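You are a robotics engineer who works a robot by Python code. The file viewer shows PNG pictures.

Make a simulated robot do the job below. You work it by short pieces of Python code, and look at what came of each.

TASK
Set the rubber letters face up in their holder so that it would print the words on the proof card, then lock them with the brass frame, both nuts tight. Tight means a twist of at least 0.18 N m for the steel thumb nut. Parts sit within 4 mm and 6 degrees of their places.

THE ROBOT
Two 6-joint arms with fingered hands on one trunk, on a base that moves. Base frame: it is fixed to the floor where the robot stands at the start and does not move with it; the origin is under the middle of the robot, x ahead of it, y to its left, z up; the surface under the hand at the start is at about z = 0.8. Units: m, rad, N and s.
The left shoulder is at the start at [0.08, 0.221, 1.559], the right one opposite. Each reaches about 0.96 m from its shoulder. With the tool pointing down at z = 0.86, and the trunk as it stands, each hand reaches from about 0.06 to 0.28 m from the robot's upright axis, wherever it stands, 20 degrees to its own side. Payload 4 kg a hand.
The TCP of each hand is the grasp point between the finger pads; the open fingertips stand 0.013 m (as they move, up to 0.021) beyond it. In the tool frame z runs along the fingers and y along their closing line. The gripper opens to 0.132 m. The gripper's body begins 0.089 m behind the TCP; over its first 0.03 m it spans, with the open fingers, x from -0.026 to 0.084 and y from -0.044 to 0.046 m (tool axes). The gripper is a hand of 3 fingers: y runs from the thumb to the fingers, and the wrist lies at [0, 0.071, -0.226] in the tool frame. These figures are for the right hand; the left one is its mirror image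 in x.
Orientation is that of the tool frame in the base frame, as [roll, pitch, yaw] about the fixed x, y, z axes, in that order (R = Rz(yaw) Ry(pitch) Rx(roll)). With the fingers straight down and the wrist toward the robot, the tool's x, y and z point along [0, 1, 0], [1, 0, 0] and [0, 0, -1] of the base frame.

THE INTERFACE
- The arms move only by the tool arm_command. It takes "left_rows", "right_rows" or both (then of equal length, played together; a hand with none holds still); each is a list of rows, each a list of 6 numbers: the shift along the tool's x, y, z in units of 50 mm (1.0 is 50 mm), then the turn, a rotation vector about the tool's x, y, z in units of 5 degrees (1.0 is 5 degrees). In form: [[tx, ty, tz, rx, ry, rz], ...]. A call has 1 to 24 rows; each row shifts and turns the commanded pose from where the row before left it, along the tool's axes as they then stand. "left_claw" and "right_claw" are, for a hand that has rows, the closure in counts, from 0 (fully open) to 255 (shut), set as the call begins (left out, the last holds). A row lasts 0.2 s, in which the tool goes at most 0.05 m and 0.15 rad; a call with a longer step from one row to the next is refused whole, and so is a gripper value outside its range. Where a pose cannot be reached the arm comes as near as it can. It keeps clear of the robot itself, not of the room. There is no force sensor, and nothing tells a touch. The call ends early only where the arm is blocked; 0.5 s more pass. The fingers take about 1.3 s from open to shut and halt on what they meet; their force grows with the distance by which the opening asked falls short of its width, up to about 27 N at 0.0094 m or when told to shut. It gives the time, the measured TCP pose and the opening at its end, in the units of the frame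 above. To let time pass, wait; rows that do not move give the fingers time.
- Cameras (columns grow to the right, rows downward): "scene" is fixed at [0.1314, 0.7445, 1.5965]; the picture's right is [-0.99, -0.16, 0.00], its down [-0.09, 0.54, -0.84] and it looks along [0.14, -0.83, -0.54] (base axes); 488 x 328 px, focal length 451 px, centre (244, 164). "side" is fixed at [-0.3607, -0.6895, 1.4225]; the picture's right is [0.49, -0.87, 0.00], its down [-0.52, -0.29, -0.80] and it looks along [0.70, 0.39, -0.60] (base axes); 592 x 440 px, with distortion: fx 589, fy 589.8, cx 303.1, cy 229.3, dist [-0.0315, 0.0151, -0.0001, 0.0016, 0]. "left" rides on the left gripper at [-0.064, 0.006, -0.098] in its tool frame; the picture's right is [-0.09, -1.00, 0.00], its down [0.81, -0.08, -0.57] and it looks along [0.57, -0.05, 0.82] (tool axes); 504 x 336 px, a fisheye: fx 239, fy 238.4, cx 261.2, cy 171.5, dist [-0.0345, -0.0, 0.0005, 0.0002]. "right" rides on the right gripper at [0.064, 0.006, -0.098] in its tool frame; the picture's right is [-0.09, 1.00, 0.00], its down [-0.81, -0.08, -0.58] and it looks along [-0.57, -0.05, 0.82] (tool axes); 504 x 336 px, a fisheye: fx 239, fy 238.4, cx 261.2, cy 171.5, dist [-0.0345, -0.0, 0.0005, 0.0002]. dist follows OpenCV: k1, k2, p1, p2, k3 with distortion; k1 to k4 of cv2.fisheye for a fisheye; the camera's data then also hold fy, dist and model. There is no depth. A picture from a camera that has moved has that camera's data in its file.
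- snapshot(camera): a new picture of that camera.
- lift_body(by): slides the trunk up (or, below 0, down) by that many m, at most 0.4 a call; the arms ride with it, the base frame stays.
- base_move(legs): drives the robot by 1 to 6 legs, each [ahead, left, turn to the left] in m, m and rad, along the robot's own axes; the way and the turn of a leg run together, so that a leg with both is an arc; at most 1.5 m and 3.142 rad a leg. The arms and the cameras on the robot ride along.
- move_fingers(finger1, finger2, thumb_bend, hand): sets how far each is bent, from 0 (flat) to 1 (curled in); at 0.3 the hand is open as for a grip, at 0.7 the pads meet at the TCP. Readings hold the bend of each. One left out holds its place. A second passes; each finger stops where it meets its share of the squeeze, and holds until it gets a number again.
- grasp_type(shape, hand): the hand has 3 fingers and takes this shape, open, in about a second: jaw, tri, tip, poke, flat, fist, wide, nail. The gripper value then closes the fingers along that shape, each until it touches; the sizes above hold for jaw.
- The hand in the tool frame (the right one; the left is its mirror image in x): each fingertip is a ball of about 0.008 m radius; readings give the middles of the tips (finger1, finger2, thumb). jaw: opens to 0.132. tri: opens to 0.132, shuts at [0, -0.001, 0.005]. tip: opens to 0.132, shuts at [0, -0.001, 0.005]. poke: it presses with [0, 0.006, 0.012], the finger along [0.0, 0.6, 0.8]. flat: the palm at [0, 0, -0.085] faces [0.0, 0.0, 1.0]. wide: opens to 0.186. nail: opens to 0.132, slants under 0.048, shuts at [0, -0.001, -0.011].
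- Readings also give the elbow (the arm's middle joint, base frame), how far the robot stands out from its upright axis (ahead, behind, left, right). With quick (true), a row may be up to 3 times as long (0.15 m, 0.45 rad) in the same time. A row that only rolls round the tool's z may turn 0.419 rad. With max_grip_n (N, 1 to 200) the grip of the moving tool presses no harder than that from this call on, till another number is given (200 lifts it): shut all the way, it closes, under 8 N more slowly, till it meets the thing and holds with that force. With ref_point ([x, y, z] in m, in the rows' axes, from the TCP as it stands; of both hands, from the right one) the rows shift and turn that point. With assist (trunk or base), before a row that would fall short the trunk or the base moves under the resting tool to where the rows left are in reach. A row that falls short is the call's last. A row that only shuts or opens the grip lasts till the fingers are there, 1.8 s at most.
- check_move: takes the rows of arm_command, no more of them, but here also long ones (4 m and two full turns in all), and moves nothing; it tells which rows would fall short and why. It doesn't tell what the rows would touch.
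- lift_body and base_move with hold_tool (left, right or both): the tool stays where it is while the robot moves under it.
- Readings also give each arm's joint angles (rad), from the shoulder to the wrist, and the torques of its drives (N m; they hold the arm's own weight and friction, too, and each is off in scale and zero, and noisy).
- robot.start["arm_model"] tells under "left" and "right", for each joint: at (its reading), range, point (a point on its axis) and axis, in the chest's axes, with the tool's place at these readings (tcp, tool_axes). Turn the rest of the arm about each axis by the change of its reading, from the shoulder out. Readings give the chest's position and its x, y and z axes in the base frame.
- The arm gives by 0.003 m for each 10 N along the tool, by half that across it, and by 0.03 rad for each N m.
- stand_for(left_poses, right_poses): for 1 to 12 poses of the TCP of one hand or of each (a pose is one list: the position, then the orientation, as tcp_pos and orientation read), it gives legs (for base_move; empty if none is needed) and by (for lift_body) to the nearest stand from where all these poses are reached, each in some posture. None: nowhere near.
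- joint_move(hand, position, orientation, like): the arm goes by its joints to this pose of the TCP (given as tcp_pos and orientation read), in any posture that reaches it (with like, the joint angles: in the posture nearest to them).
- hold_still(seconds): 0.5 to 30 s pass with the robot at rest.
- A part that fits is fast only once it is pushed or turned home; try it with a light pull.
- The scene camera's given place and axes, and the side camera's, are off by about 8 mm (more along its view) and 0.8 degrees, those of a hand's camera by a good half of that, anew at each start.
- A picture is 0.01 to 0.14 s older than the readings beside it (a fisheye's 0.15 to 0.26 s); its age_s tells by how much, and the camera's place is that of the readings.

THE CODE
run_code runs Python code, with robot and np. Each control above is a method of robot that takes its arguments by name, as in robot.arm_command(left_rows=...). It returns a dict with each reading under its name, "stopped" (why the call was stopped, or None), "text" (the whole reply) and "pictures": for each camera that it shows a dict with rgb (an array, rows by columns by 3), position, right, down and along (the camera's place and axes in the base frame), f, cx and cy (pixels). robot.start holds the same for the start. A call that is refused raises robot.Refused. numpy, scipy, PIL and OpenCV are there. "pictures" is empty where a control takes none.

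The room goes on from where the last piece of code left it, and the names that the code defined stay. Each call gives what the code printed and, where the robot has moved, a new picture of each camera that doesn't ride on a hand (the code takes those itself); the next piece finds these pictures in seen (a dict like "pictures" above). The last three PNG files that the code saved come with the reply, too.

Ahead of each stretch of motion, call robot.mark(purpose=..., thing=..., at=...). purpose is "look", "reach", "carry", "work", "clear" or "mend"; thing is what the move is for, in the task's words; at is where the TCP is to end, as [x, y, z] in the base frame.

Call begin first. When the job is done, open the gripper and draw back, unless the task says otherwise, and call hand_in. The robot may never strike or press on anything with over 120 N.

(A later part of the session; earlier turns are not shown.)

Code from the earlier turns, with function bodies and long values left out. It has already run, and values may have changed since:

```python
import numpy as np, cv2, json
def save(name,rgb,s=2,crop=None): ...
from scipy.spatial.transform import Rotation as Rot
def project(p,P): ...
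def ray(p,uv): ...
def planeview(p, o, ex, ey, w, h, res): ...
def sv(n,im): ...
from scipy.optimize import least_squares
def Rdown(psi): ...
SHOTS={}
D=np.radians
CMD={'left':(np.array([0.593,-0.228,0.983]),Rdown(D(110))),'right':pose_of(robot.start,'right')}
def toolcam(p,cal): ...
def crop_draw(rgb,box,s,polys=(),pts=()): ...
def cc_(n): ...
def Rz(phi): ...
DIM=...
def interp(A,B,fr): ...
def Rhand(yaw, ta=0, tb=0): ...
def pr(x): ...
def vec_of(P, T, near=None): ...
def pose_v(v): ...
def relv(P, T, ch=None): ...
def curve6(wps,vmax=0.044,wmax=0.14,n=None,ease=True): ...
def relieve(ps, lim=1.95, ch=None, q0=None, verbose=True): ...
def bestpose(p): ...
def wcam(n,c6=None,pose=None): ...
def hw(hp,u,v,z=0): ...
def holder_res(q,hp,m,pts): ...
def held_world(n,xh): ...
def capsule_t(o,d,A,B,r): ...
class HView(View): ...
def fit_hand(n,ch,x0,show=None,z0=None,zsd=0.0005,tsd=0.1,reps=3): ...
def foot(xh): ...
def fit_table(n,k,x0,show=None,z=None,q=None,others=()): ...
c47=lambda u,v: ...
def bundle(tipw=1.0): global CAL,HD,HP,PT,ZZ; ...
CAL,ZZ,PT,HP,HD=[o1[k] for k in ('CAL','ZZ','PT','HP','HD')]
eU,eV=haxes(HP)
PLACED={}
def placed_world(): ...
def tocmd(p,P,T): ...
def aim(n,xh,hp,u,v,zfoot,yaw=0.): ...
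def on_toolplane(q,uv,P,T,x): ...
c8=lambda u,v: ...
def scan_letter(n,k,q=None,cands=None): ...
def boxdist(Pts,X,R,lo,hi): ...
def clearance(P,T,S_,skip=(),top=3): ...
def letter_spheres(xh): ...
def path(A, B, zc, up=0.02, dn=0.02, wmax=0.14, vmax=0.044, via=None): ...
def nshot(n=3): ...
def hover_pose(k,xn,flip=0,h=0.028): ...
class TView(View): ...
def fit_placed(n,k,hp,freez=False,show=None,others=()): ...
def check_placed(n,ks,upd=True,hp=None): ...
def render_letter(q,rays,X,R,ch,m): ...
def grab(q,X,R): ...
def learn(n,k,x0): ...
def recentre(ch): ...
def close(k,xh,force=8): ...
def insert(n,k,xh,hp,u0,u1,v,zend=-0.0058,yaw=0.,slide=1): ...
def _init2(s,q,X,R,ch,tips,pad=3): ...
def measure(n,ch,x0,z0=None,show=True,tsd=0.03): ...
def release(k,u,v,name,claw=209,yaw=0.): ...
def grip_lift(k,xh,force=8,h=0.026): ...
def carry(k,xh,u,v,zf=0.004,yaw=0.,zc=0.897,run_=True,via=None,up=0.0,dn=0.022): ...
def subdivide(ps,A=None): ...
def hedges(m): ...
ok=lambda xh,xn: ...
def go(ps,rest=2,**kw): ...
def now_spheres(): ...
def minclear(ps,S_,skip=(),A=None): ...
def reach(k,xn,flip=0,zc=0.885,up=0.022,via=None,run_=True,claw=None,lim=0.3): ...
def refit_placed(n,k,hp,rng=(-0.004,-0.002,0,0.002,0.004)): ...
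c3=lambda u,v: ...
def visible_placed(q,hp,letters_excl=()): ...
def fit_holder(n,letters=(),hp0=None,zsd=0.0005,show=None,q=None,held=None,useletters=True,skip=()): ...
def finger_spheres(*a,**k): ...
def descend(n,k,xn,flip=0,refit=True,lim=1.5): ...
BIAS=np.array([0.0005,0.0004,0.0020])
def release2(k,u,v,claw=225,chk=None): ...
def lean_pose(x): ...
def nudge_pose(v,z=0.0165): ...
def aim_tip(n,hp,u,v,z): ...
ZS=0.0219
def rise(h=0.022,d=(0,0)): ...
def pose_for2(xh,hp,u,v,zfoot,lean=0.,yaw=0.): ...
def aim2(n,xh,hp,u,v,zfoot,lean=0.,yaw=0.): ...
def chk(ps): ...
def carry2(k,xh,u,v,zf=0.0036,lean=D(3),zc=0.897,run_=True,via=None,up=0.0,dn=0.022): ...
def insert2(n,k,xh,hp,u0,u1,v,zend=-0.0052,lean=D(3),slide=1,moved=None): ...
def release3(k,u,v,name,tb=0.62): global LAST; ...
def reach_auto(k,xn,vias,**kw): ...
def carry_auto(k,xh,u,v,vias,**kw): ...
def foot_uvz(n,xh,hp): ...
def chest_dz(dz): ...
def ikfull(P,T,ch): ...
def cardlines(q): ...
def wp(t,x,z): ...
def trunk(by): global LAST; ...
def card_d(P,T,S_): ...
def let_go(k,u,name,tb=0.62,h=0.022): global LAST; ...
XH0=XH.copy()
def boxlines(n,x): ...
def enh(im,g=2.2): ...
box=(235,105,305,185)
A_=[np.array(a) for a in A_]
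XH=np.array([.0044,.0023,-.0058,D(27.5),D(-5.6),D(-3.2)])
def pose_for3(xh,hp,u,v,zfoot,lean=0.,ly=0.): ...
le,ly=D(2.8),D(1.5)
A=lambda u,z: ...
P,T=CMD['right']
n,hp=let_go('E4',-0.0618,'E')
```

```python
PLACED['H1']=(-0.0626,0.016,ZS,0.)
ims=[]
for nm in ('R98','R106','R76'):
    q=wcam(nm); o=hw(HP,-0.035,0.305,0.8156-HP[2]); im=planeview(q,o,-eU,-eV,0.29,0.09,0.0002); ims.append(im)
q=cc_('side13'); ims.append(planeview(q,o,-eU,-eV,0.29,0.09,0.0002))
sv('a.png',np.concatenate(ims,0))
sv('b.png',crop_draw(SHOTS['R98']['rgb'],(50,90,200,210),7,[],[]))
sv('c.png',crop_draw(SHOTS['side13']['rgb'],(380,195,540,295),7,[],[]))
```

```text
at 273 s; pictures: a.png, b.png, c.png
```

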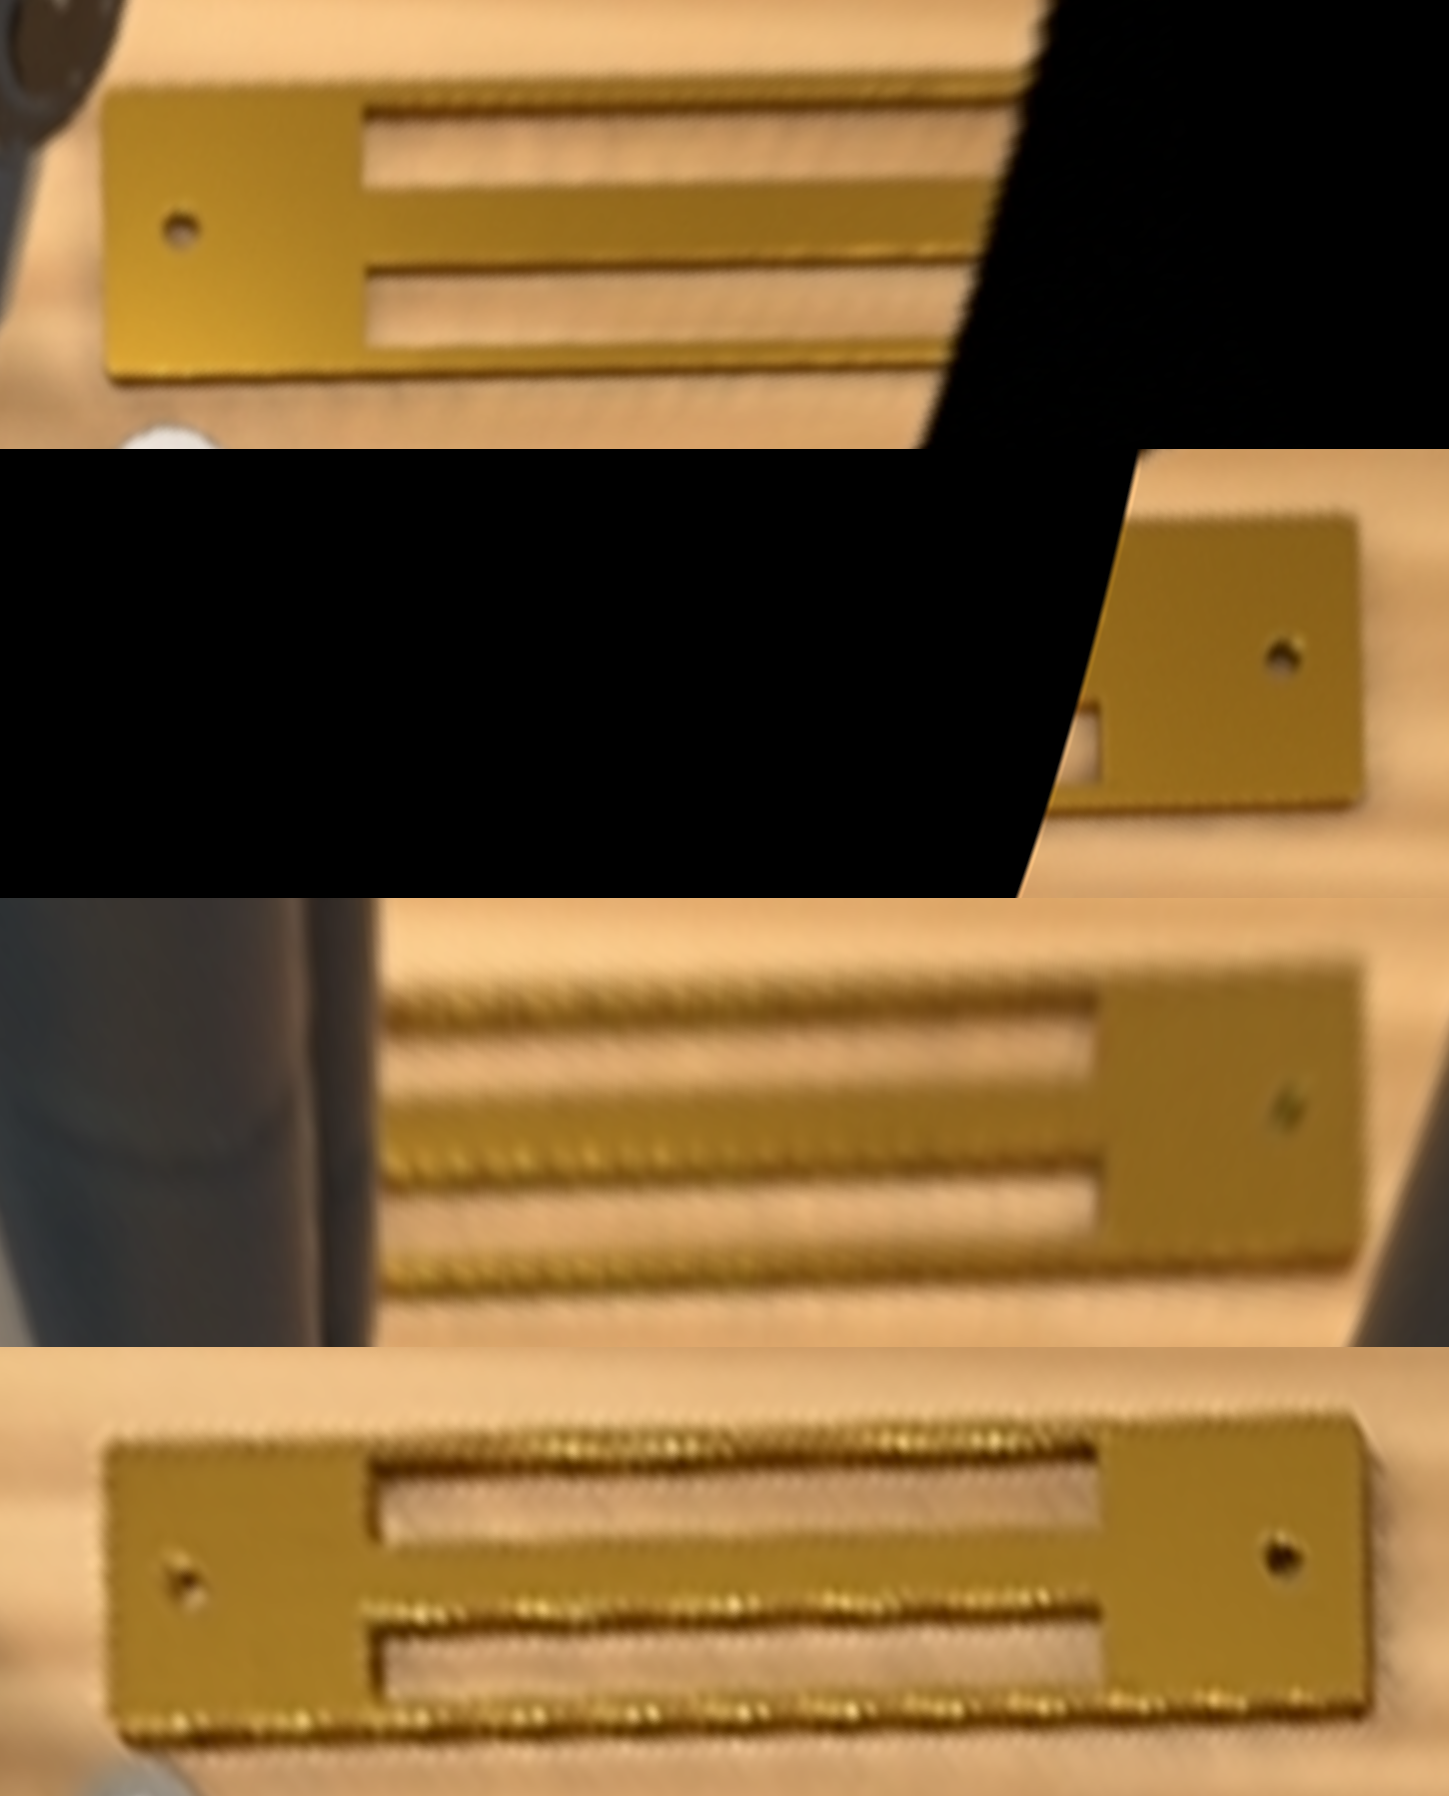

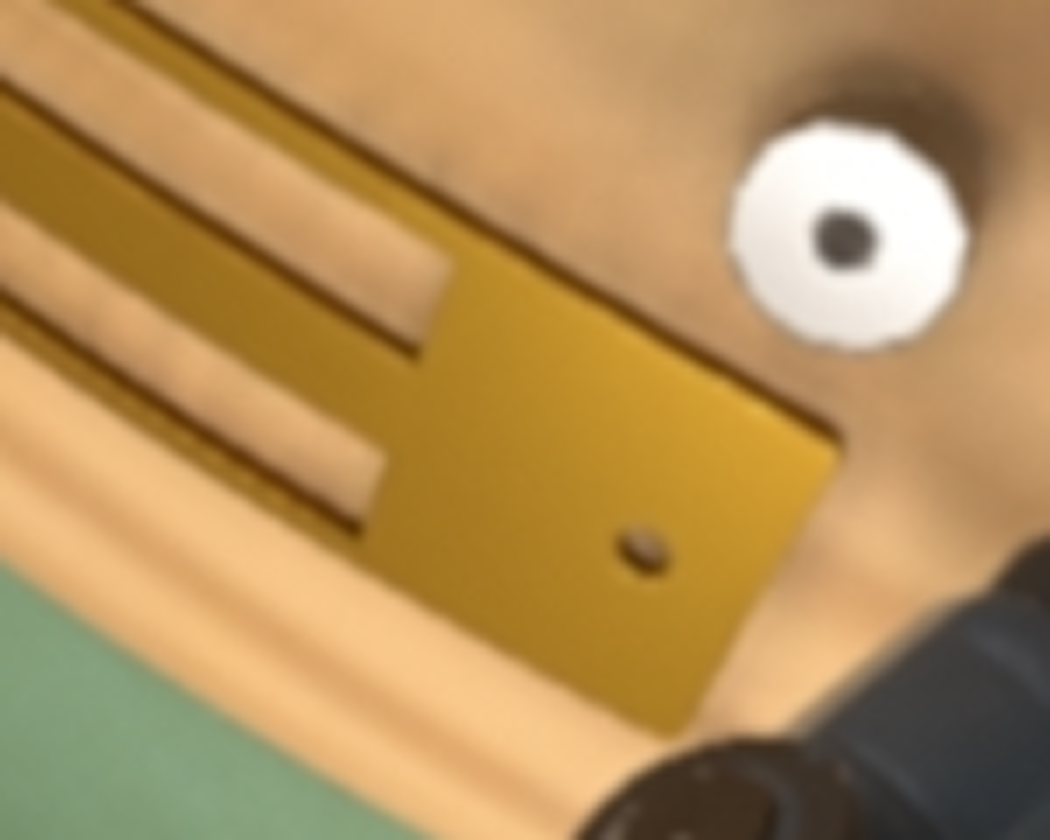

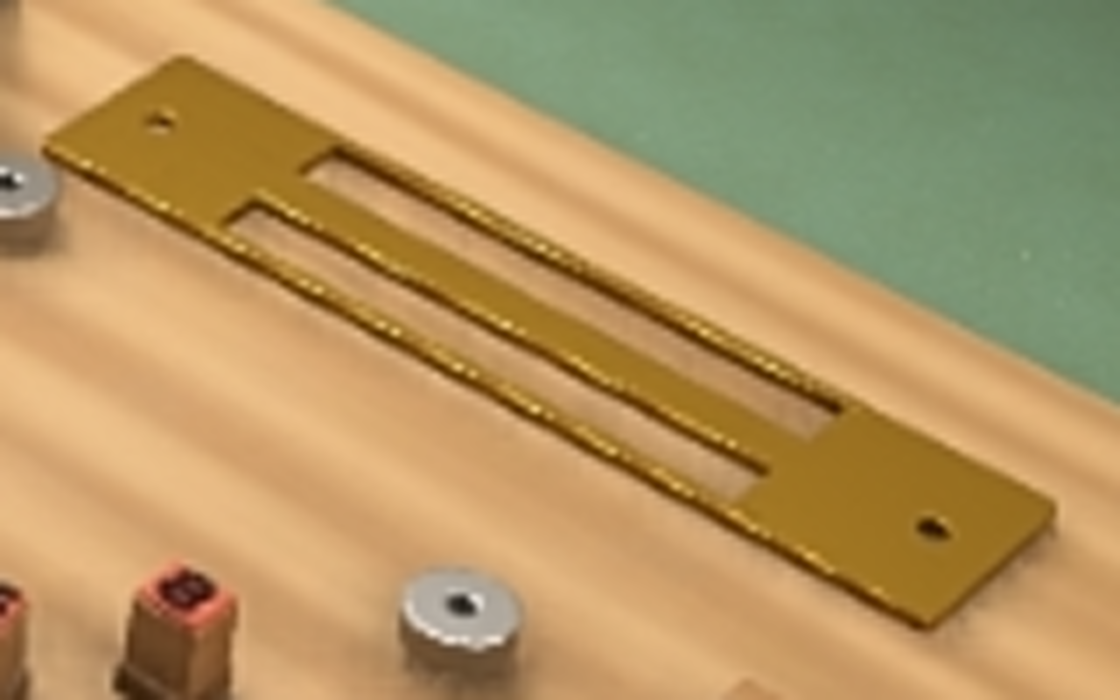

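```python
FP=np.r_[hw(HP,-0.1817,0.2612)[:2],0.8144,HP[3]+D(1.2)]
Ph=np.r_[FP[:2],0.903]; Th=Rdown(FP[3])
a_=relv(*CMD['right']); b_=relv(Ph,Th)
def wq(t,z): v=a_+(b_-a_)*t; v[2]=z; return v
ps=relieve([pose_v(v) for v in curve6([a_,wq(0.12,0.895),wq(0.3,0.903),b_])]); print(minclear(ps,now_spheres())); t=chk(ps); print(t)
for p_ in ps: print(np.round(p_[0],3),np.round(np.degrees(vec_of(*p_)[3:]),1),clearance(*p_,finger_spheres(0.074),top=1))
```

```text
9 rows; lean max 10.5 end 4.5 elbow min 0.96 j6 -1.95..-1.75 |j7| 0.46 err 0.0000
[('@E4', 7.3), ('@P', 9.5), ('@H1', 11.3), ('@A3', 15.2)]
every row is in reach
[ 0.224 -0.346  0.886] [-44.1  -7.9  10.8] [('@H2', 38.9)]
[ 0.251 -0.369  0.899] [-40.6  -8.8  10.1] [('@E4', 17.2)]
[ 0.28  -0.394  0.903] [-36.9  -9.7   8.9] [('@E4', 17.7)]
[ 0.31  -0.419  0.903] [-33.2 -10.7   7.5] [('@H1', 27.1)]
[ 0.339 -0.444  0.903] [-29.6 -11.5   5.9] [('holder', 48.5)]
[ 0.368 -0.469  0.903] [-25.9 -12.1   4. ] [('O', 60.4)]
[ 0.397 -0.494  0.903] [-22.4 -11.3   1.9] [('S', 58.4)]
[ 0.427 -0.519  0.903] [-18.8  -8.3   0.1] [('n2', 73.0)]
[ 0.441 -0.532  0.903] [-17.   -4.5  -0.4] [('n2', 74.9)]
at 273 s; pictures: scene, side
```

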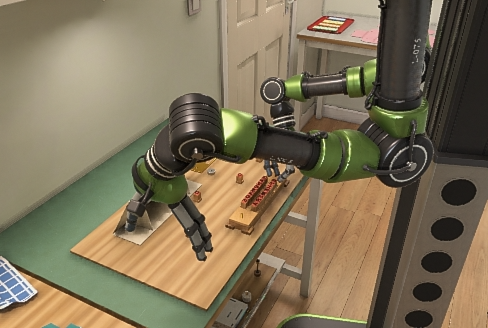

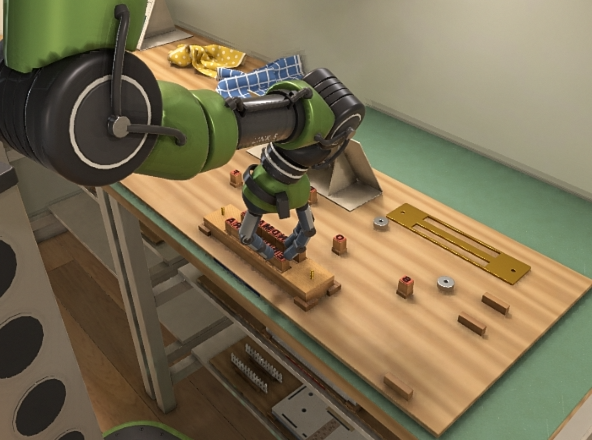

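```python
robot.mark(purpose='reach',thing='brass frame',at=[*FP[:2],0.822])
go(ps[:5],rest=0)
r=robot.grasp_type(shape='nail',hand='right'); LAST=r; print(r['right_shape'],r['right_bend'],r['right_fingertips'])
go(ps[5:],rest=2,claw=128); print(LAST['right_shape'],LAST['right_bend'],LAST['right_fingertips'])
n=nshot(); save('right.png',SHOTS[n]['rgb'],2)
sv('a.png',crop_draw(robot.snapshot(camera='side')['pictures']['side']['rgb'],(400,120,560,290),6,[],[]))
```

```text
t 275.0 stopped None cmd [ 0.3389 -0.4442  0.903 ] -30.2 err mm [-1.1 -2.3  5.5] deg [ 0.19 -0.03 -0.18] w 0.0216 q [0.353, -0.108, 0.0, 1.597, 0.178, -1.965, 0.159] trunk 0.001
nail [0.32, 0.33, 0.25] [[0.0118, 0.0703, 0.0064], [-0.0121, 0.0674, 0.008], [-0.0004, -0.0732, 0.0055]]
t 278.1 stopped None cmd [ 0.4414 -0.5317  0.903 ] -17.0 err mm [ 0.5 -1.1  1. ] deg [ 0.03 -0.05  0.  ] w 0.0659 q [0.38, 0.358, 0.0, 0.997, -0.059, -1.97, -0.089] trunk 0.001
nail [0.51, 0.51, 0.48] [[0.0117, 0.0402, 0.0017], [-0.0122, 0.0403, 0.0008], [0.0004, -0.0401, 0.0003]]
at 278 s; pictures: scene, side, right.png, a.png
```

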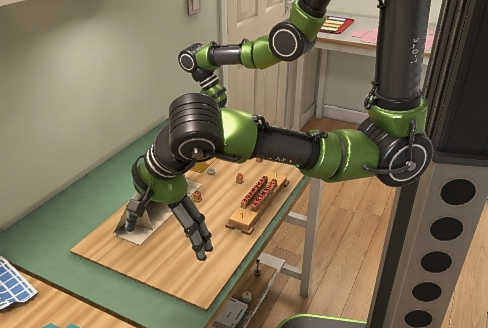

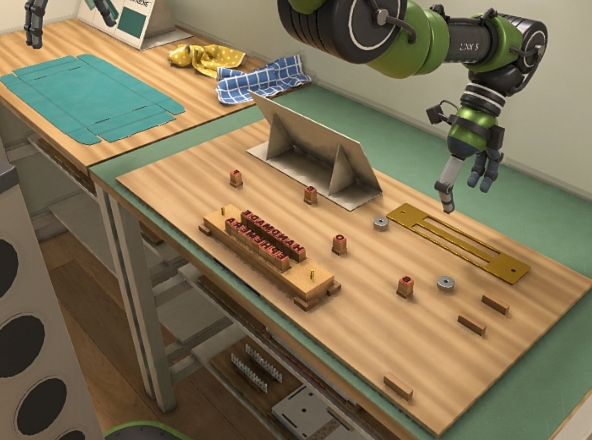

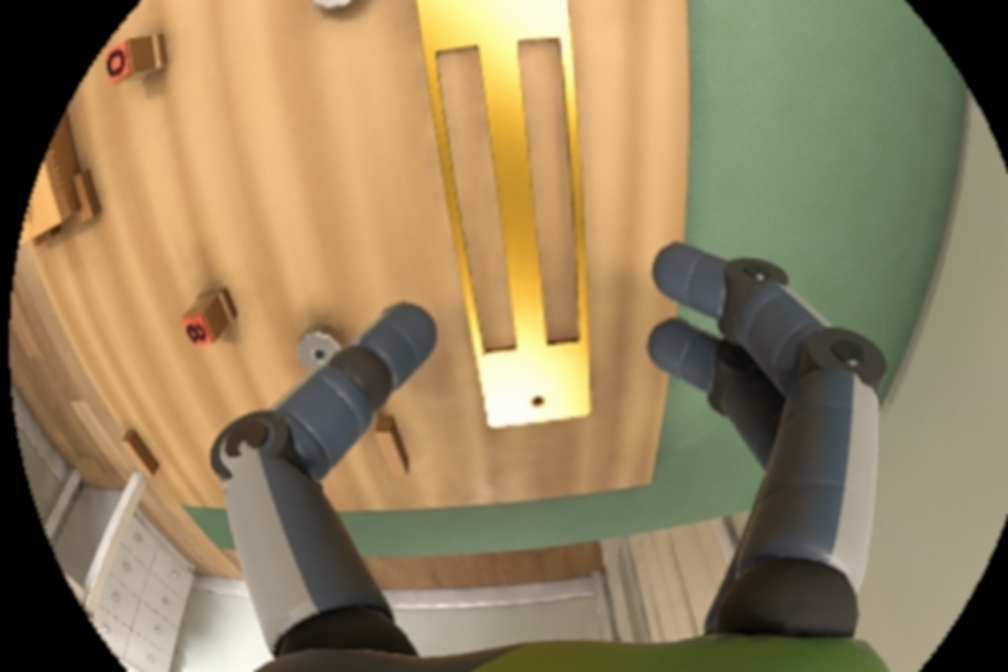

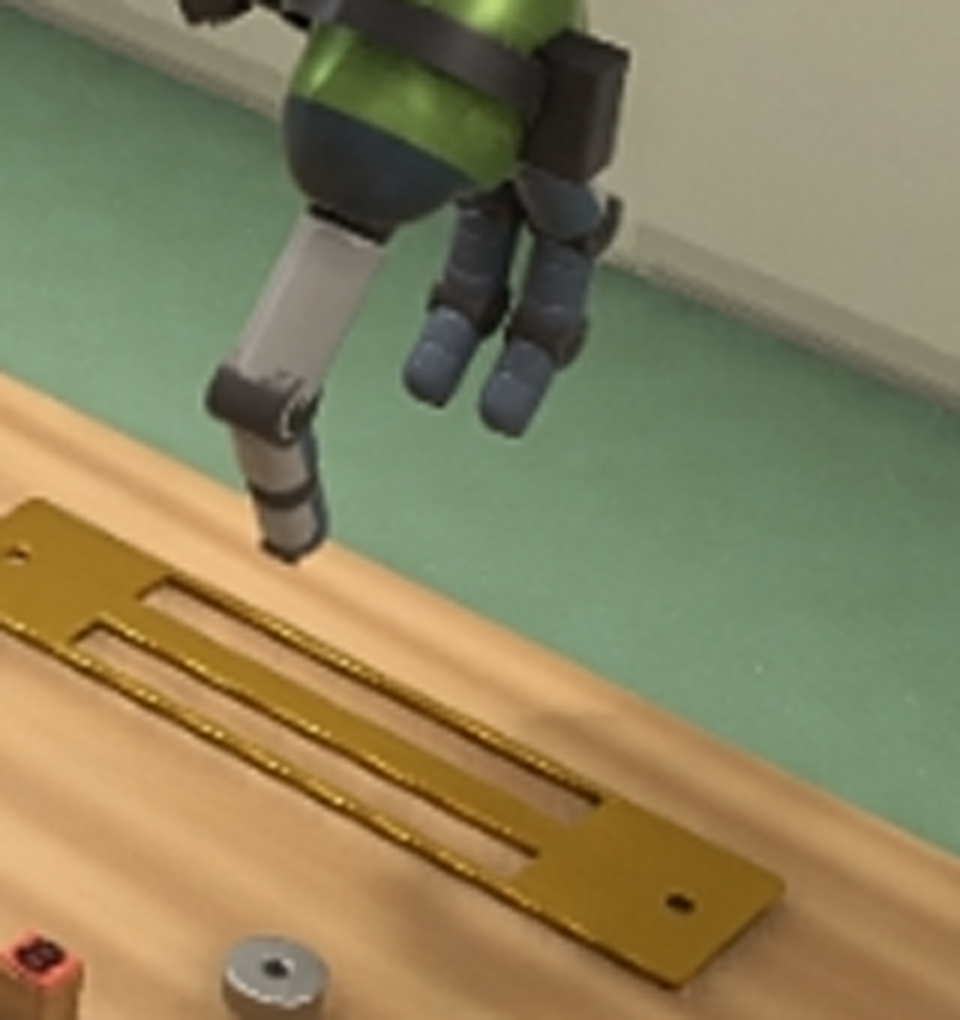

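```python
q=toolcam(SHOTS[n],CAL['right']); tips=np.array(LAST['right_fingertips'])
acc=np.mean([robot.snapshot(camera='right')['pictures']['right']['rgb'].astype(float) for _ in range(4)],0).astype(np.uint8)
def circ(c,r):
    d=c-q['position']; d/=np.linalg.norm(d); a=np.cross(d,[0,1,0]); a/=np.linalg.norm(a); b=np.cross(d,a); t=np.linspace(0,2*np.pi,60)
    return project(q,c+r*(np.cos(t)[:,None]*a+np.sin(t)[:,None]*b))
L=[circ(t_,r_) for t_,r_ in zip(tips,(0.0078,0.0078,0.0088))]
a1=np.array(crop_draw(acc,(160,135,240,215),8,L,[])); a2=np.array(crop_draw(acc,(315,110,395,190),8,L,[]))
sv('a.png',np.concatenate([a1,a2],1))
sacc=np.mean([robot.snapshot(camera='side')['pictures']['side']['rgb'].astype(float) for _ in range(4)],0).astype(np.uint8)
qs=cc_('side13'); P,T=bestpose(SHOTS[n])
sv('b.png',crop_draw(sacc,(428,160,508,220),14,[],list(project(qs,P+tips@T.T))))
def on_x(uv,x):
    d=ray(q,np.array([uv],float))[0]; return q['position']+d*(x-q['position'][0])/d[0]
for nm,uv,x in (('f1 dip',(378.5,136.5),0.0215),('f1 pip',(424,178),0.023),('th ip',(124,218),0.012)): print(nm,np.round(on_x(uv,x)*1000,1))
qw=wcam(n); o=hw(HP,-0.07,0.36,0.8144-HP[2]); sv('c.png',planeview(dict(qw,rgb=acc),o,-eU,-eV,0.35,0.15,0.00025))
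```

```text
f1 dip [ 21.5  50.2 -19. ]
f1 pip [ 23.   54.3 -52.3]
th ip [ 12.  -57.5 -50.1]
at 278 s; pictures: a.png, b.png, c.png
```

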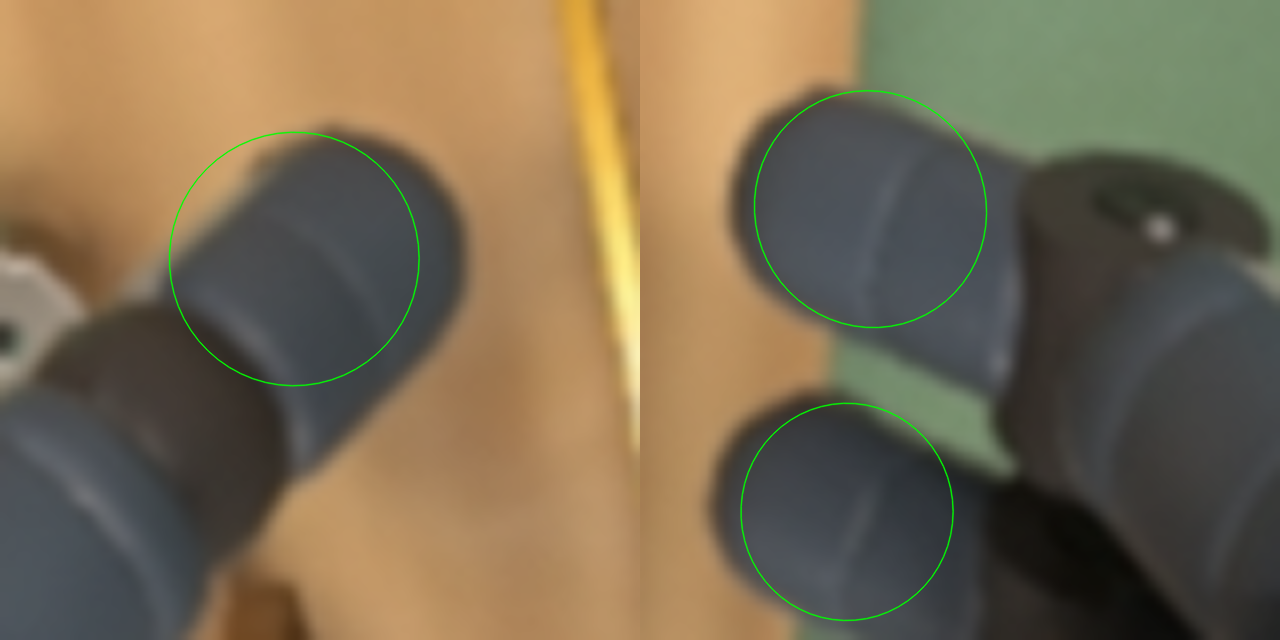

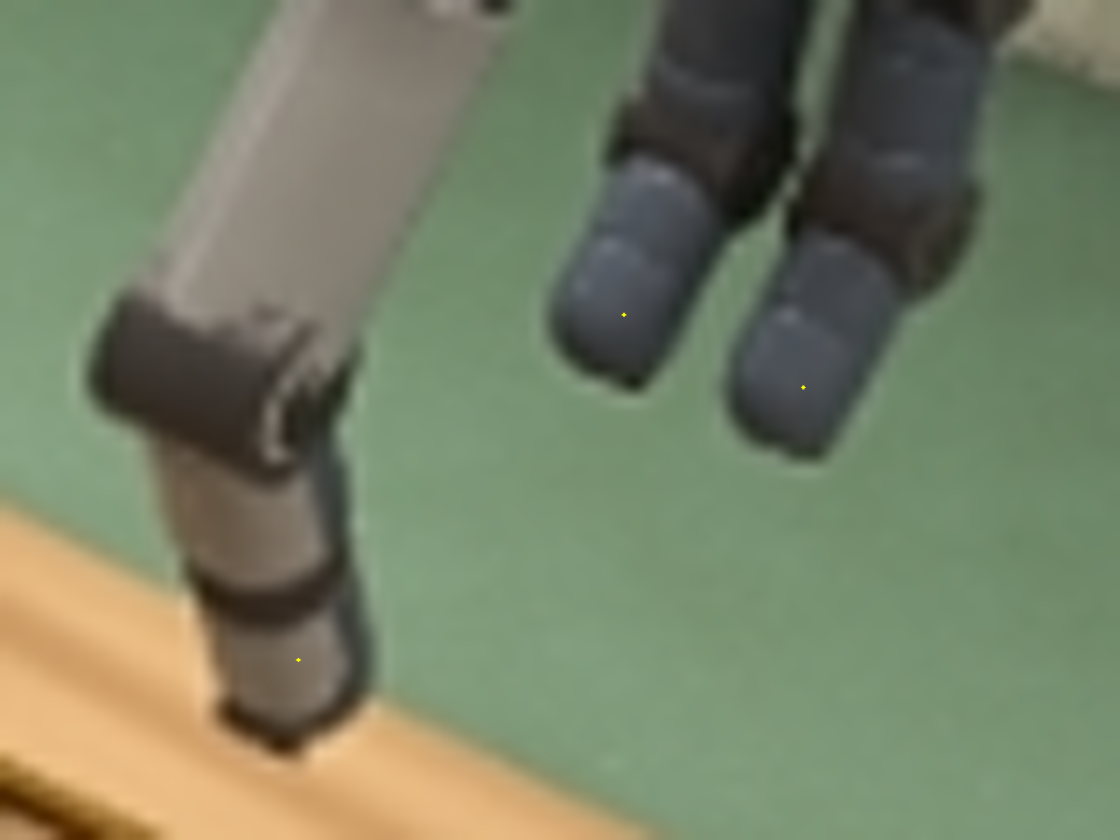

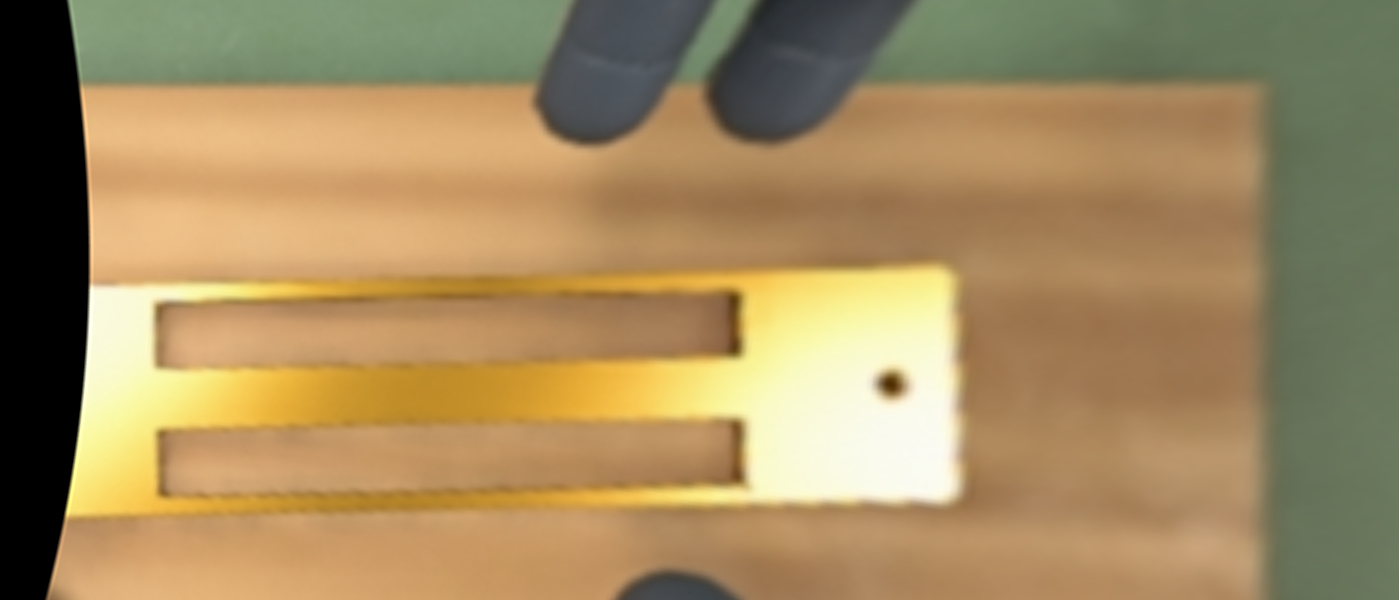

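```python
FP=np.r_[hw(HP,-0.1825,0.2617)[:2],0.8144,HP[3]+D(1.13)]
trunk(-0.065)
G=(np.r_[FP[:2],0.826]-BIAS*[1,1,0.5],Rdown(FP[3]))
go(interp(CMD['right'],G,[0.4,0.8,1]),rest=2,claw=158); print(LAST['right_bend'],LAST['right_fingertips'])
def avgshot(k=4):
    n=nshot(); ims=[SHOTS[n]['rgb'].astype(float)]+[robot.snapshot(camera='right')['pictures']['right']['rgb'].astype(float) for _ in range(k-1)]
    SHOTS[n]['rgb']=np.mean(ims,0).round().astype(np.uint8); return n
def avgside(k=4): return np.mean([robot.snapshot(camera='side')['pictures']['side']['rgb'].astype(float) for _ in range(k)],0).round().astype(np.uint8)
n=avgshot(); save('right.png',SHOTS[n]['rgb'],2)
sacc=avgside(); P,T=bestpose(SHOTS[n]); tips=np.array(LAST['right_fingertips'])
sv('b.png',crop_draw(sacc,(415,190,505,260),12,[],list(project(qs,P+tips@T.T))))
q=toolcam(SHOTS[n],CAL['right']); L=[circ(t_,r_) for t_,r_ in zip(tips,(0.0078,0.0078,0.0088))]
sv('a.png',crop_draw(SHOTS[n]['rgb'],(165,110,385,230),6,L,[]))
```

```text
trunk -0.065 chest dz -0.0626 tcp moved [ 0.0016 -0.0004 -0.0635] [-0.774, 0.066] None err [ 2.1 -1.5  2.5]
t 281.2 stopped None cmd [ 0.4411 -0.5331  0.825 ] -17.1 err mm [ 0.6 -0.   0.9] deg [-0.13 -0.23  0.11] w 0.0511 q [0.384, 0.454, 0.0, 0.787, -0.061, -1.93, -0.089] trunk 0.066
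[0.59, 0.59, 0.48] [[0.0126, 0.0311, -0.0089], [-0.0126, 0.0309, -0.0088], [0.0004, -0.0305, -0.0103]]
at 281 s; pictures: scene, side, right.png, b.png, a.png
```

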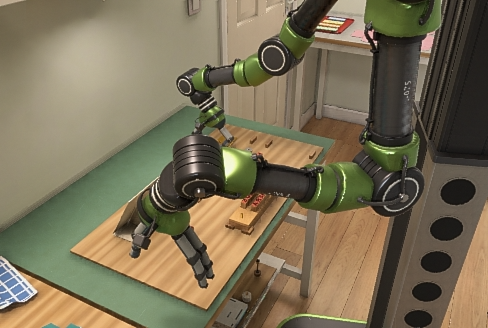

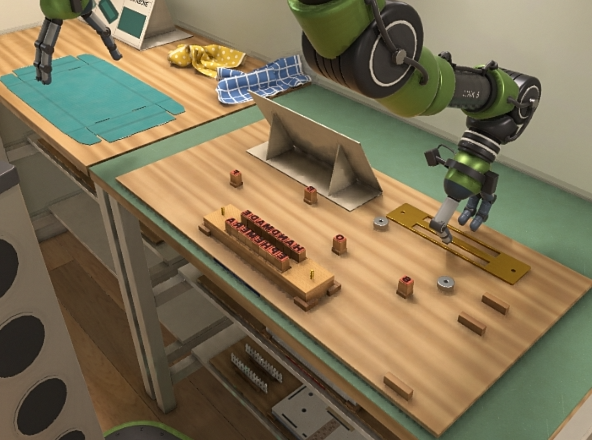

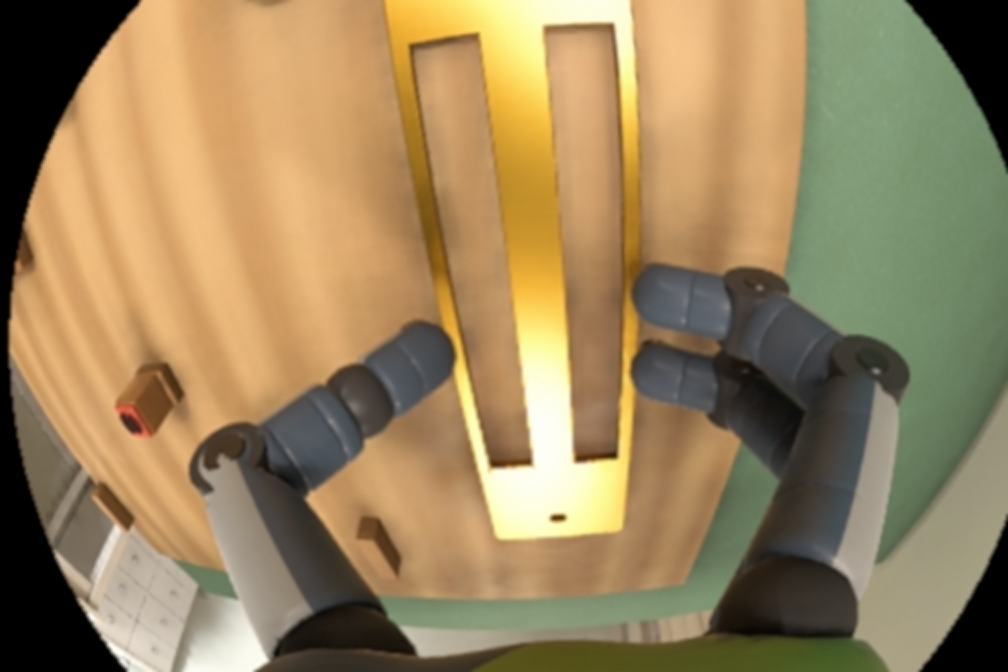

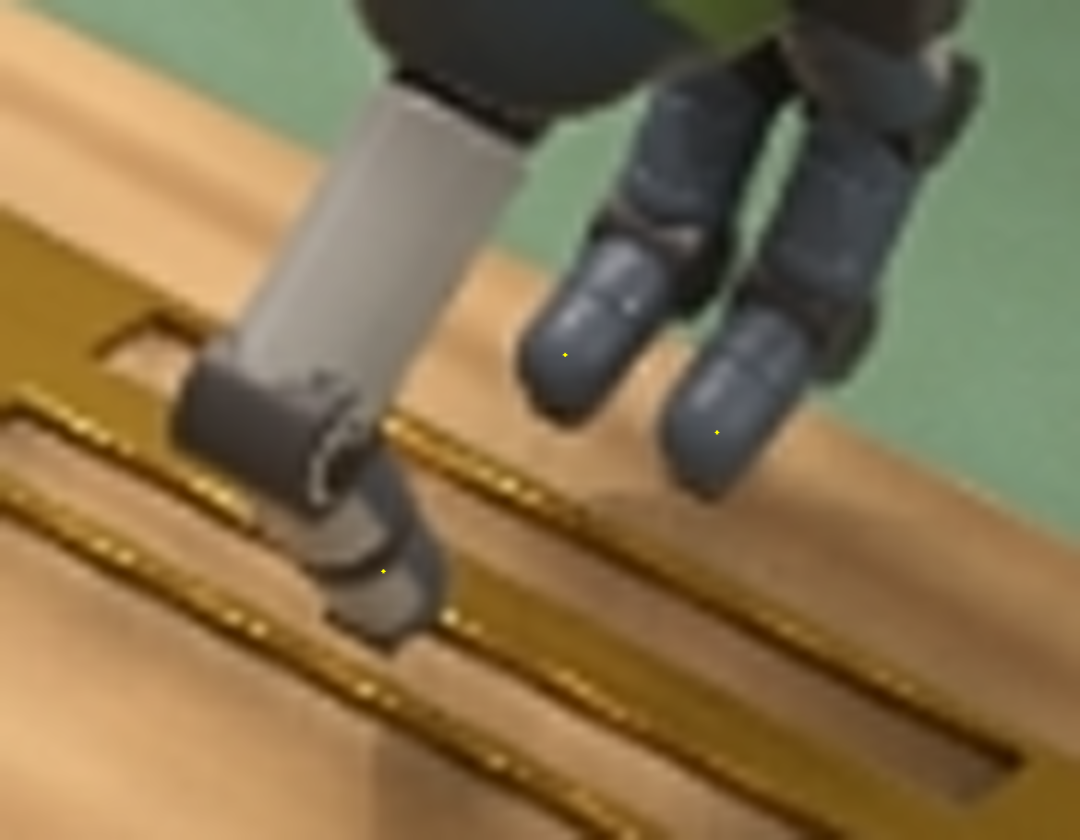

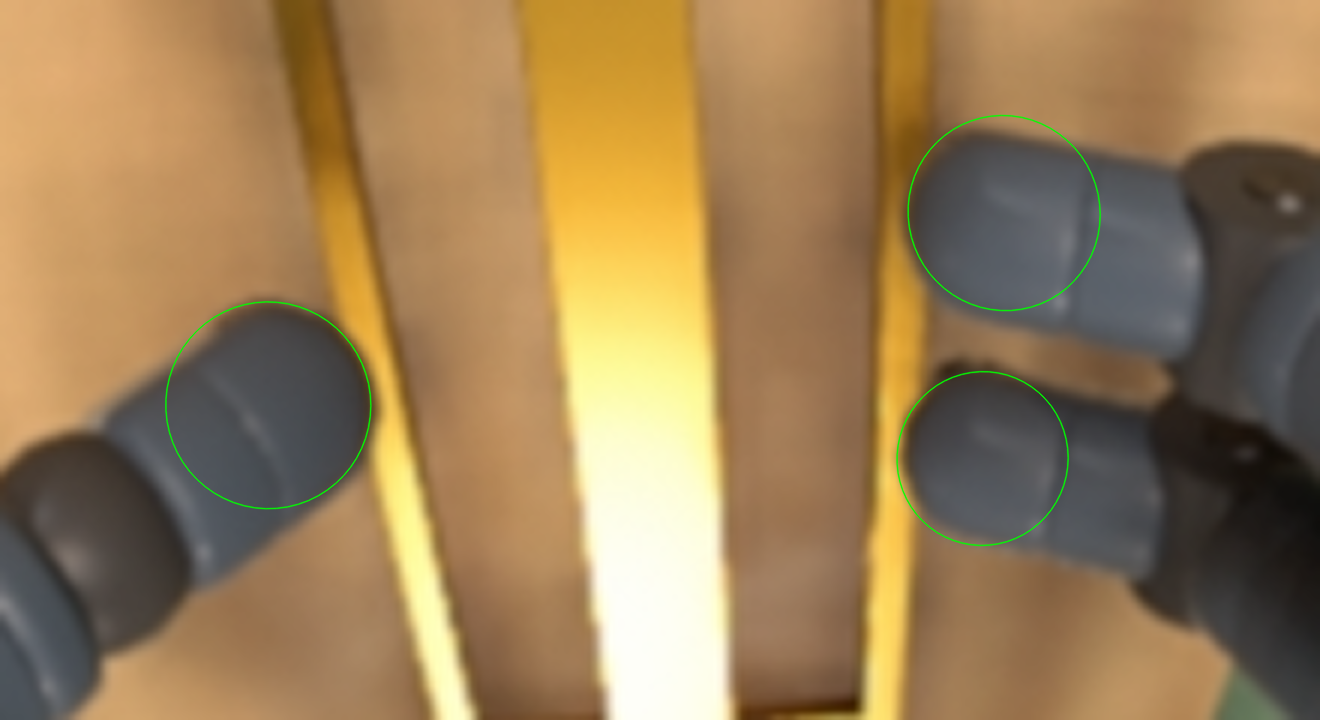

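```python
off=np.array([0,0.])
def nres(x):
    w,dy,dz=x; a=tips[1]+[w,dy,dz]; b=tips[1]+[-w,dy,dz]; c=tips[0]+[-w,dy,dz]
    return np.r_[(project(q,a)[0]-[165+953/6-.5,110+362/6-.5]),(project(qs,P+T@b)[0]-[415+708/12-.5,190+500/12-.5])*2,(project(qs,P+T@c)[0]-[415+568/12-.5,190+428/12-.5])*2]
s=least_squares(nres,[0.004,-0.002,0.009]); print(np.round(s.x*1000,1),np.round(s.fun,1))
print('f1 dip',np.round(on_x((378.5,143),0.0215)*1000,1))
qw=wcam(n); o=hw(HP,-0.09,0.305,0.8144-HP[2]); im=planeview(qw,o,-eU,-eV,0.23,0.09,0.00016); sv('c.png',im)
sv('a.png',crop_draw(enh(SHOTS[n]['rgb'],1.6),(308,125,368,205),12,[],[]))
```

```text
[ 2.2 -0.5 11.4] [ 0.1  0.6  1.1  0.9 -0.7 -0.1]
f1 dip [ 21.5  47.7 -24.8]
at 281 s; pictures: c.png, a.png
```

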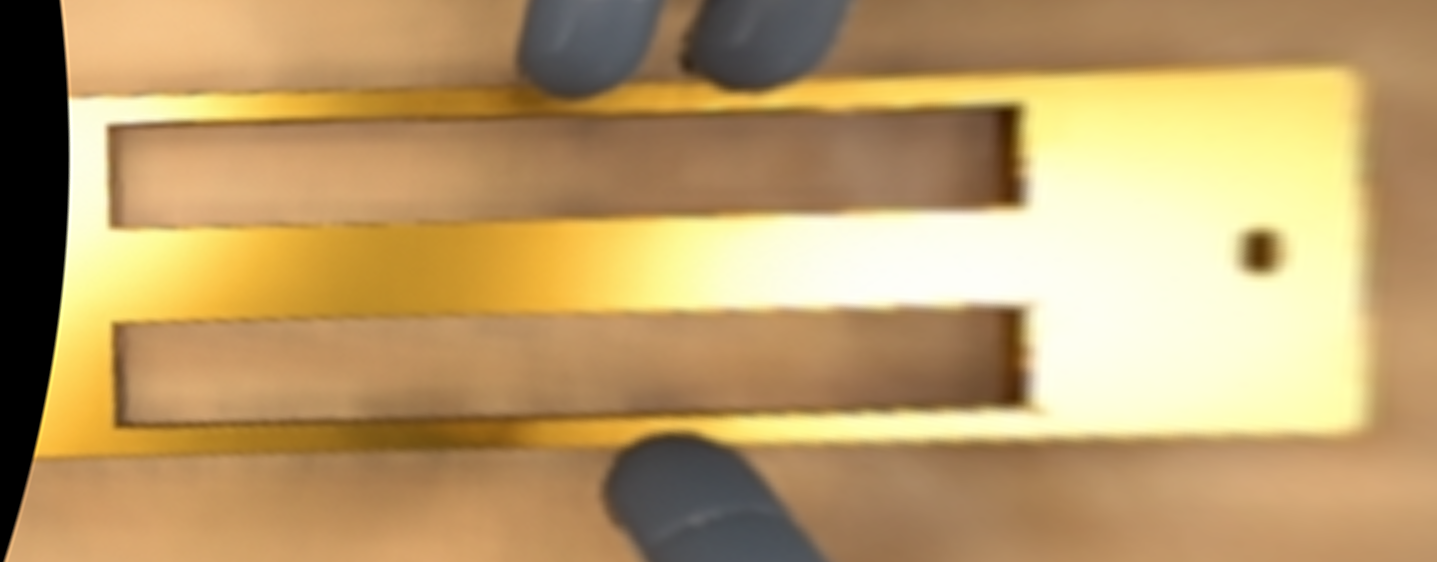

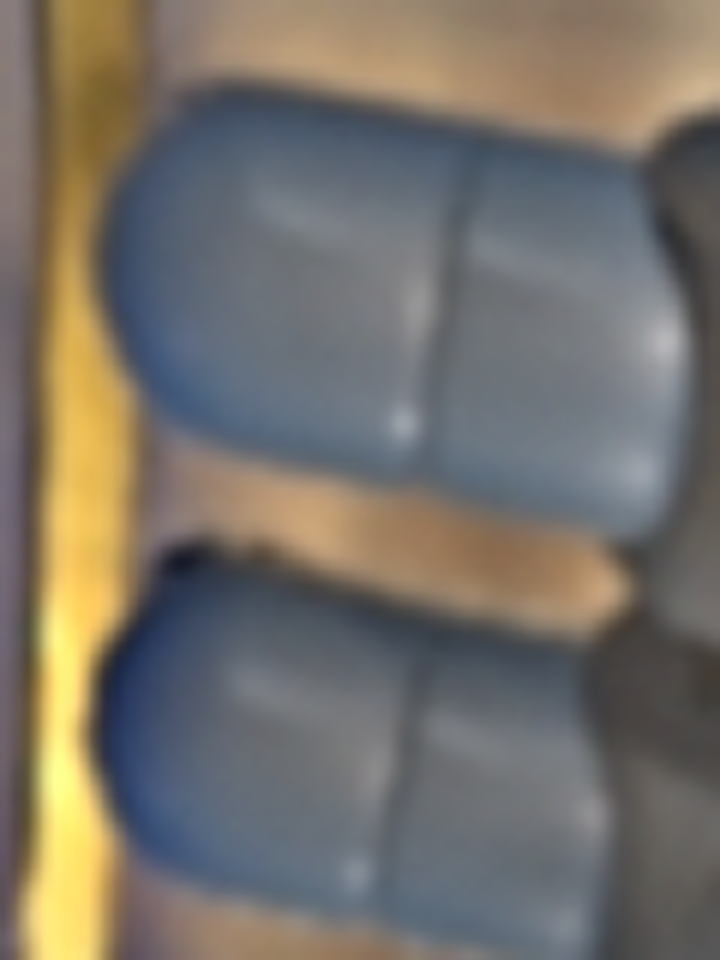

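```python
from scipy.ndimage import map_coordinates, gaussian_filter1d
FD=dict(L=0.251,W=0.058,wl=0.146,wi=0.0076,wo=0.0244,t=0.003)
# frame axes: a = along (tool +x, +u), b = across (tool +y), third = tool z (down); origin = middle of the top face
def frame_samples(FD):
    S=[]
    for sg in (1,-1):
        for a in np.arange(-0.120,0.121,0.004): S.append((a,sg*FD['W']/2,0,sg,0))
        for a in np.arange(-0.070,0.0701,0.0035): S.append((a,sg*FD['wi'],0,sg,1)); S.append((a,sg*FD['wo'],0,-sg,2))
        for sa in (1,-1):
            for b in np.arange(0.0095,0.023,0.002): S.append((sa*FD['wl']/2,sg*b,-sa,0,3))
    for sa in (1,-1):
        for b in np.arange(-0.024,0.0241,0.004): S.append((sa*FD['L']/2,b,sa,0,4))
    return np.array(S)
def fR(x): return Rot.from_rotvec(x[3:6]).as_matrix()
def fpts(x,ab): return x[:3]+np.c_[ab[:,0],ab[:,1],np.zeros(len(ab))]@fR(x).T
def hand_mask(q,tips,grow=0.001):
    m=np.zeros(q['rgb'].shape[:2],np.uint8); rgb=q['rgb'].astype(int)
    dark=(rgb[...,0]-rgb[...,2]<22)&(rgb.max(2)<170); dark[:105]=False
    return cv2.dilate(dark.astype(np.uint8),np.ones((5,5),np.uint8))>0
def frame_edges(q,x,rng,mask):
    S=frame_samples(FD); s=np.arange(-rng-0.001,rng+0.00101,0.0001); out=[]; img=q['rgb'].astype(float)
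    for i,(a,b,na,nb,kind) in enumerate(S):
        k=1+(abs(a-0.06)*6 if na else 0)
        ab=np.c_[a+na*s*k,b+nb*s*k]; uv=project(q,fpts(x,ab))
        if (uv<2).any() or (uv[:,0]>img.shape[1]-3).any() or (uv[:,1]>img.shape[0]-3).any(): continue
        if mask[uv[:,1].round().astype(int),uv[:,0].round().astype(int)].any(): continue
        c=np.stack([map_coordinates(img[...,j],[uv[:,1],uv[:,0]],order=1) for j in range(3)],1)
        g=np.linalg.norm(gaussian_filter1d(c,2.5,axis=0,order=1),axis=1); gi=g[10:-10]
        j=np.argmax(gi); pk=[m for m in range(1,len(gi)-1) if gi[m]>=gi[m-1] and gi[m]>gi[m+1] and gi[m]>0.55*gi[j]]
        if not pk or gi[j]<1.2: continue
        out.append((i,*uv[pk[0]+10]))
    return np.array(out)
def frame_res(q,x,E_,FD_):
    S=frame_samples(FD_)[E_[:,0].astype(int)]; d=ray(q,E_[:,1:]); R=fR(x); nz=R[:,2]
    t=((x[:3]-q['position'])@nz)/(d@nz); X=(q['position']+d*t[:,None]-x[:3])@R
    r=(X[:,0]-S[:,0])*S[:,2]+(X[:,1]-S[:,1])*S[:,3]
    sd=0.0002*(t/0.11)*np.where(S[:,2]!=0,1.5/np.abs(d@nz),1)
    return r/sd
def fit_frame(n,x0,sd=(1,1,0.001,0.01,0.02,1),dims=False,show='fit.png',rngs=(0.002,0.0012)):
    q=toolcam(SHOTS[n],CAL['right']); mask=hand_mask(q,None); x=np.array(x0,float); sd=np.array(sd); keys=['L','W','wl','wi','wo']
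    for rng in rngs:
        E_=frame_edges(q,x,rng,mask)
        if dims:
            s=least_squares(lambda y:np.r_[frame_res(q,y[:6],E_,dict(FD,**dict(zip(keys,y[6:])))),(y[:6]-x0)/sd],np.r_[x,[FD[k] for k in keys]],loss='soft_l1',x_scale=1e-3); x=s.x[:6]; print(dict(zip(keys,np.round(s.x[6:]*1000,2))))
        else:
            s=least_squares(lambda y:np.r_[frame_res(q,y,E_,FD),(y-x0)/sd],x,loss='soft_l1',x_scale=1e-3); x=s.x
    if show:
        def rect(a,b0,b1): 
            c=np.array([[-a,b0],[a,b0],[a,b1],[-a,b1],[-a,b0]]); return project(q,fpts(x,np.array([p+(r-p)*t for p,r in zip(c[:-1],c[1:]) for t in np.linspace(0,1,30)])))
        sv(show,crop_draw(q['rgb'],(170,0,370,300),4,[rect(FD['L']/2,-FD['W']/2,FD['W']/2),rect(FD['wl']/2,FD['wi'],FD['wo']),rect(FD['wl']/2,-FD['wo'],-FD['wi'])],list(E_[:,1:])))
    print(n,'frame in tool mm',np.round(x[:3]*1000,2),'deg',np.round(np.degrees(x[3:]),2),'n',len(E_),'med %.2f'%np.median(np.abs(s.fun[:len(E_)])))
    return x
def frame_tool(n,FP):
    P,T=bestpose(SHOTS[n]); return np.r_[T.T@(FP[:3]-P),Rot.from_matrix(T.T@Rdown(FP[3])).as_rotvec()]
x0=frame_tool(n,FP); print(np.round(x0*1000,1))
xf=fit_frame(n,x0,sd=(1,1,0.00005,0.0005,0.0005,1),dims=True)
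xf2=fit_frame(n,x0,sd=(1,1,0.003,0.05,0.05,1),dims=False,show=None)
```

```text
[ 0.6 -0.4 11.5  4.5  0.1  2.3]
{'L': np.float64(254.44), 'W': np.float64(57.77), 'wl': np.float64(146.14), 'wi': np.float64(7.39), 'wo': np.float64(24.5)}
{'L': np.float64(254.54), 'W': np.float64(57.7), 'wl': np.float64(146.07), 'wi': np.float64(7.34), 'wo': np.float64(24.5)}
R114 frame in tool mm [ 2.45  0.39 11.53] deg [ 0.26 -0.03  0.06] n 288 med 0.60
R114 frame in tool mm [ 2.59  0.4  12.08] deg [ 0.28 -0.7   0.06] n 289 med 0.78
at 281 s; pictures: fit.png
```

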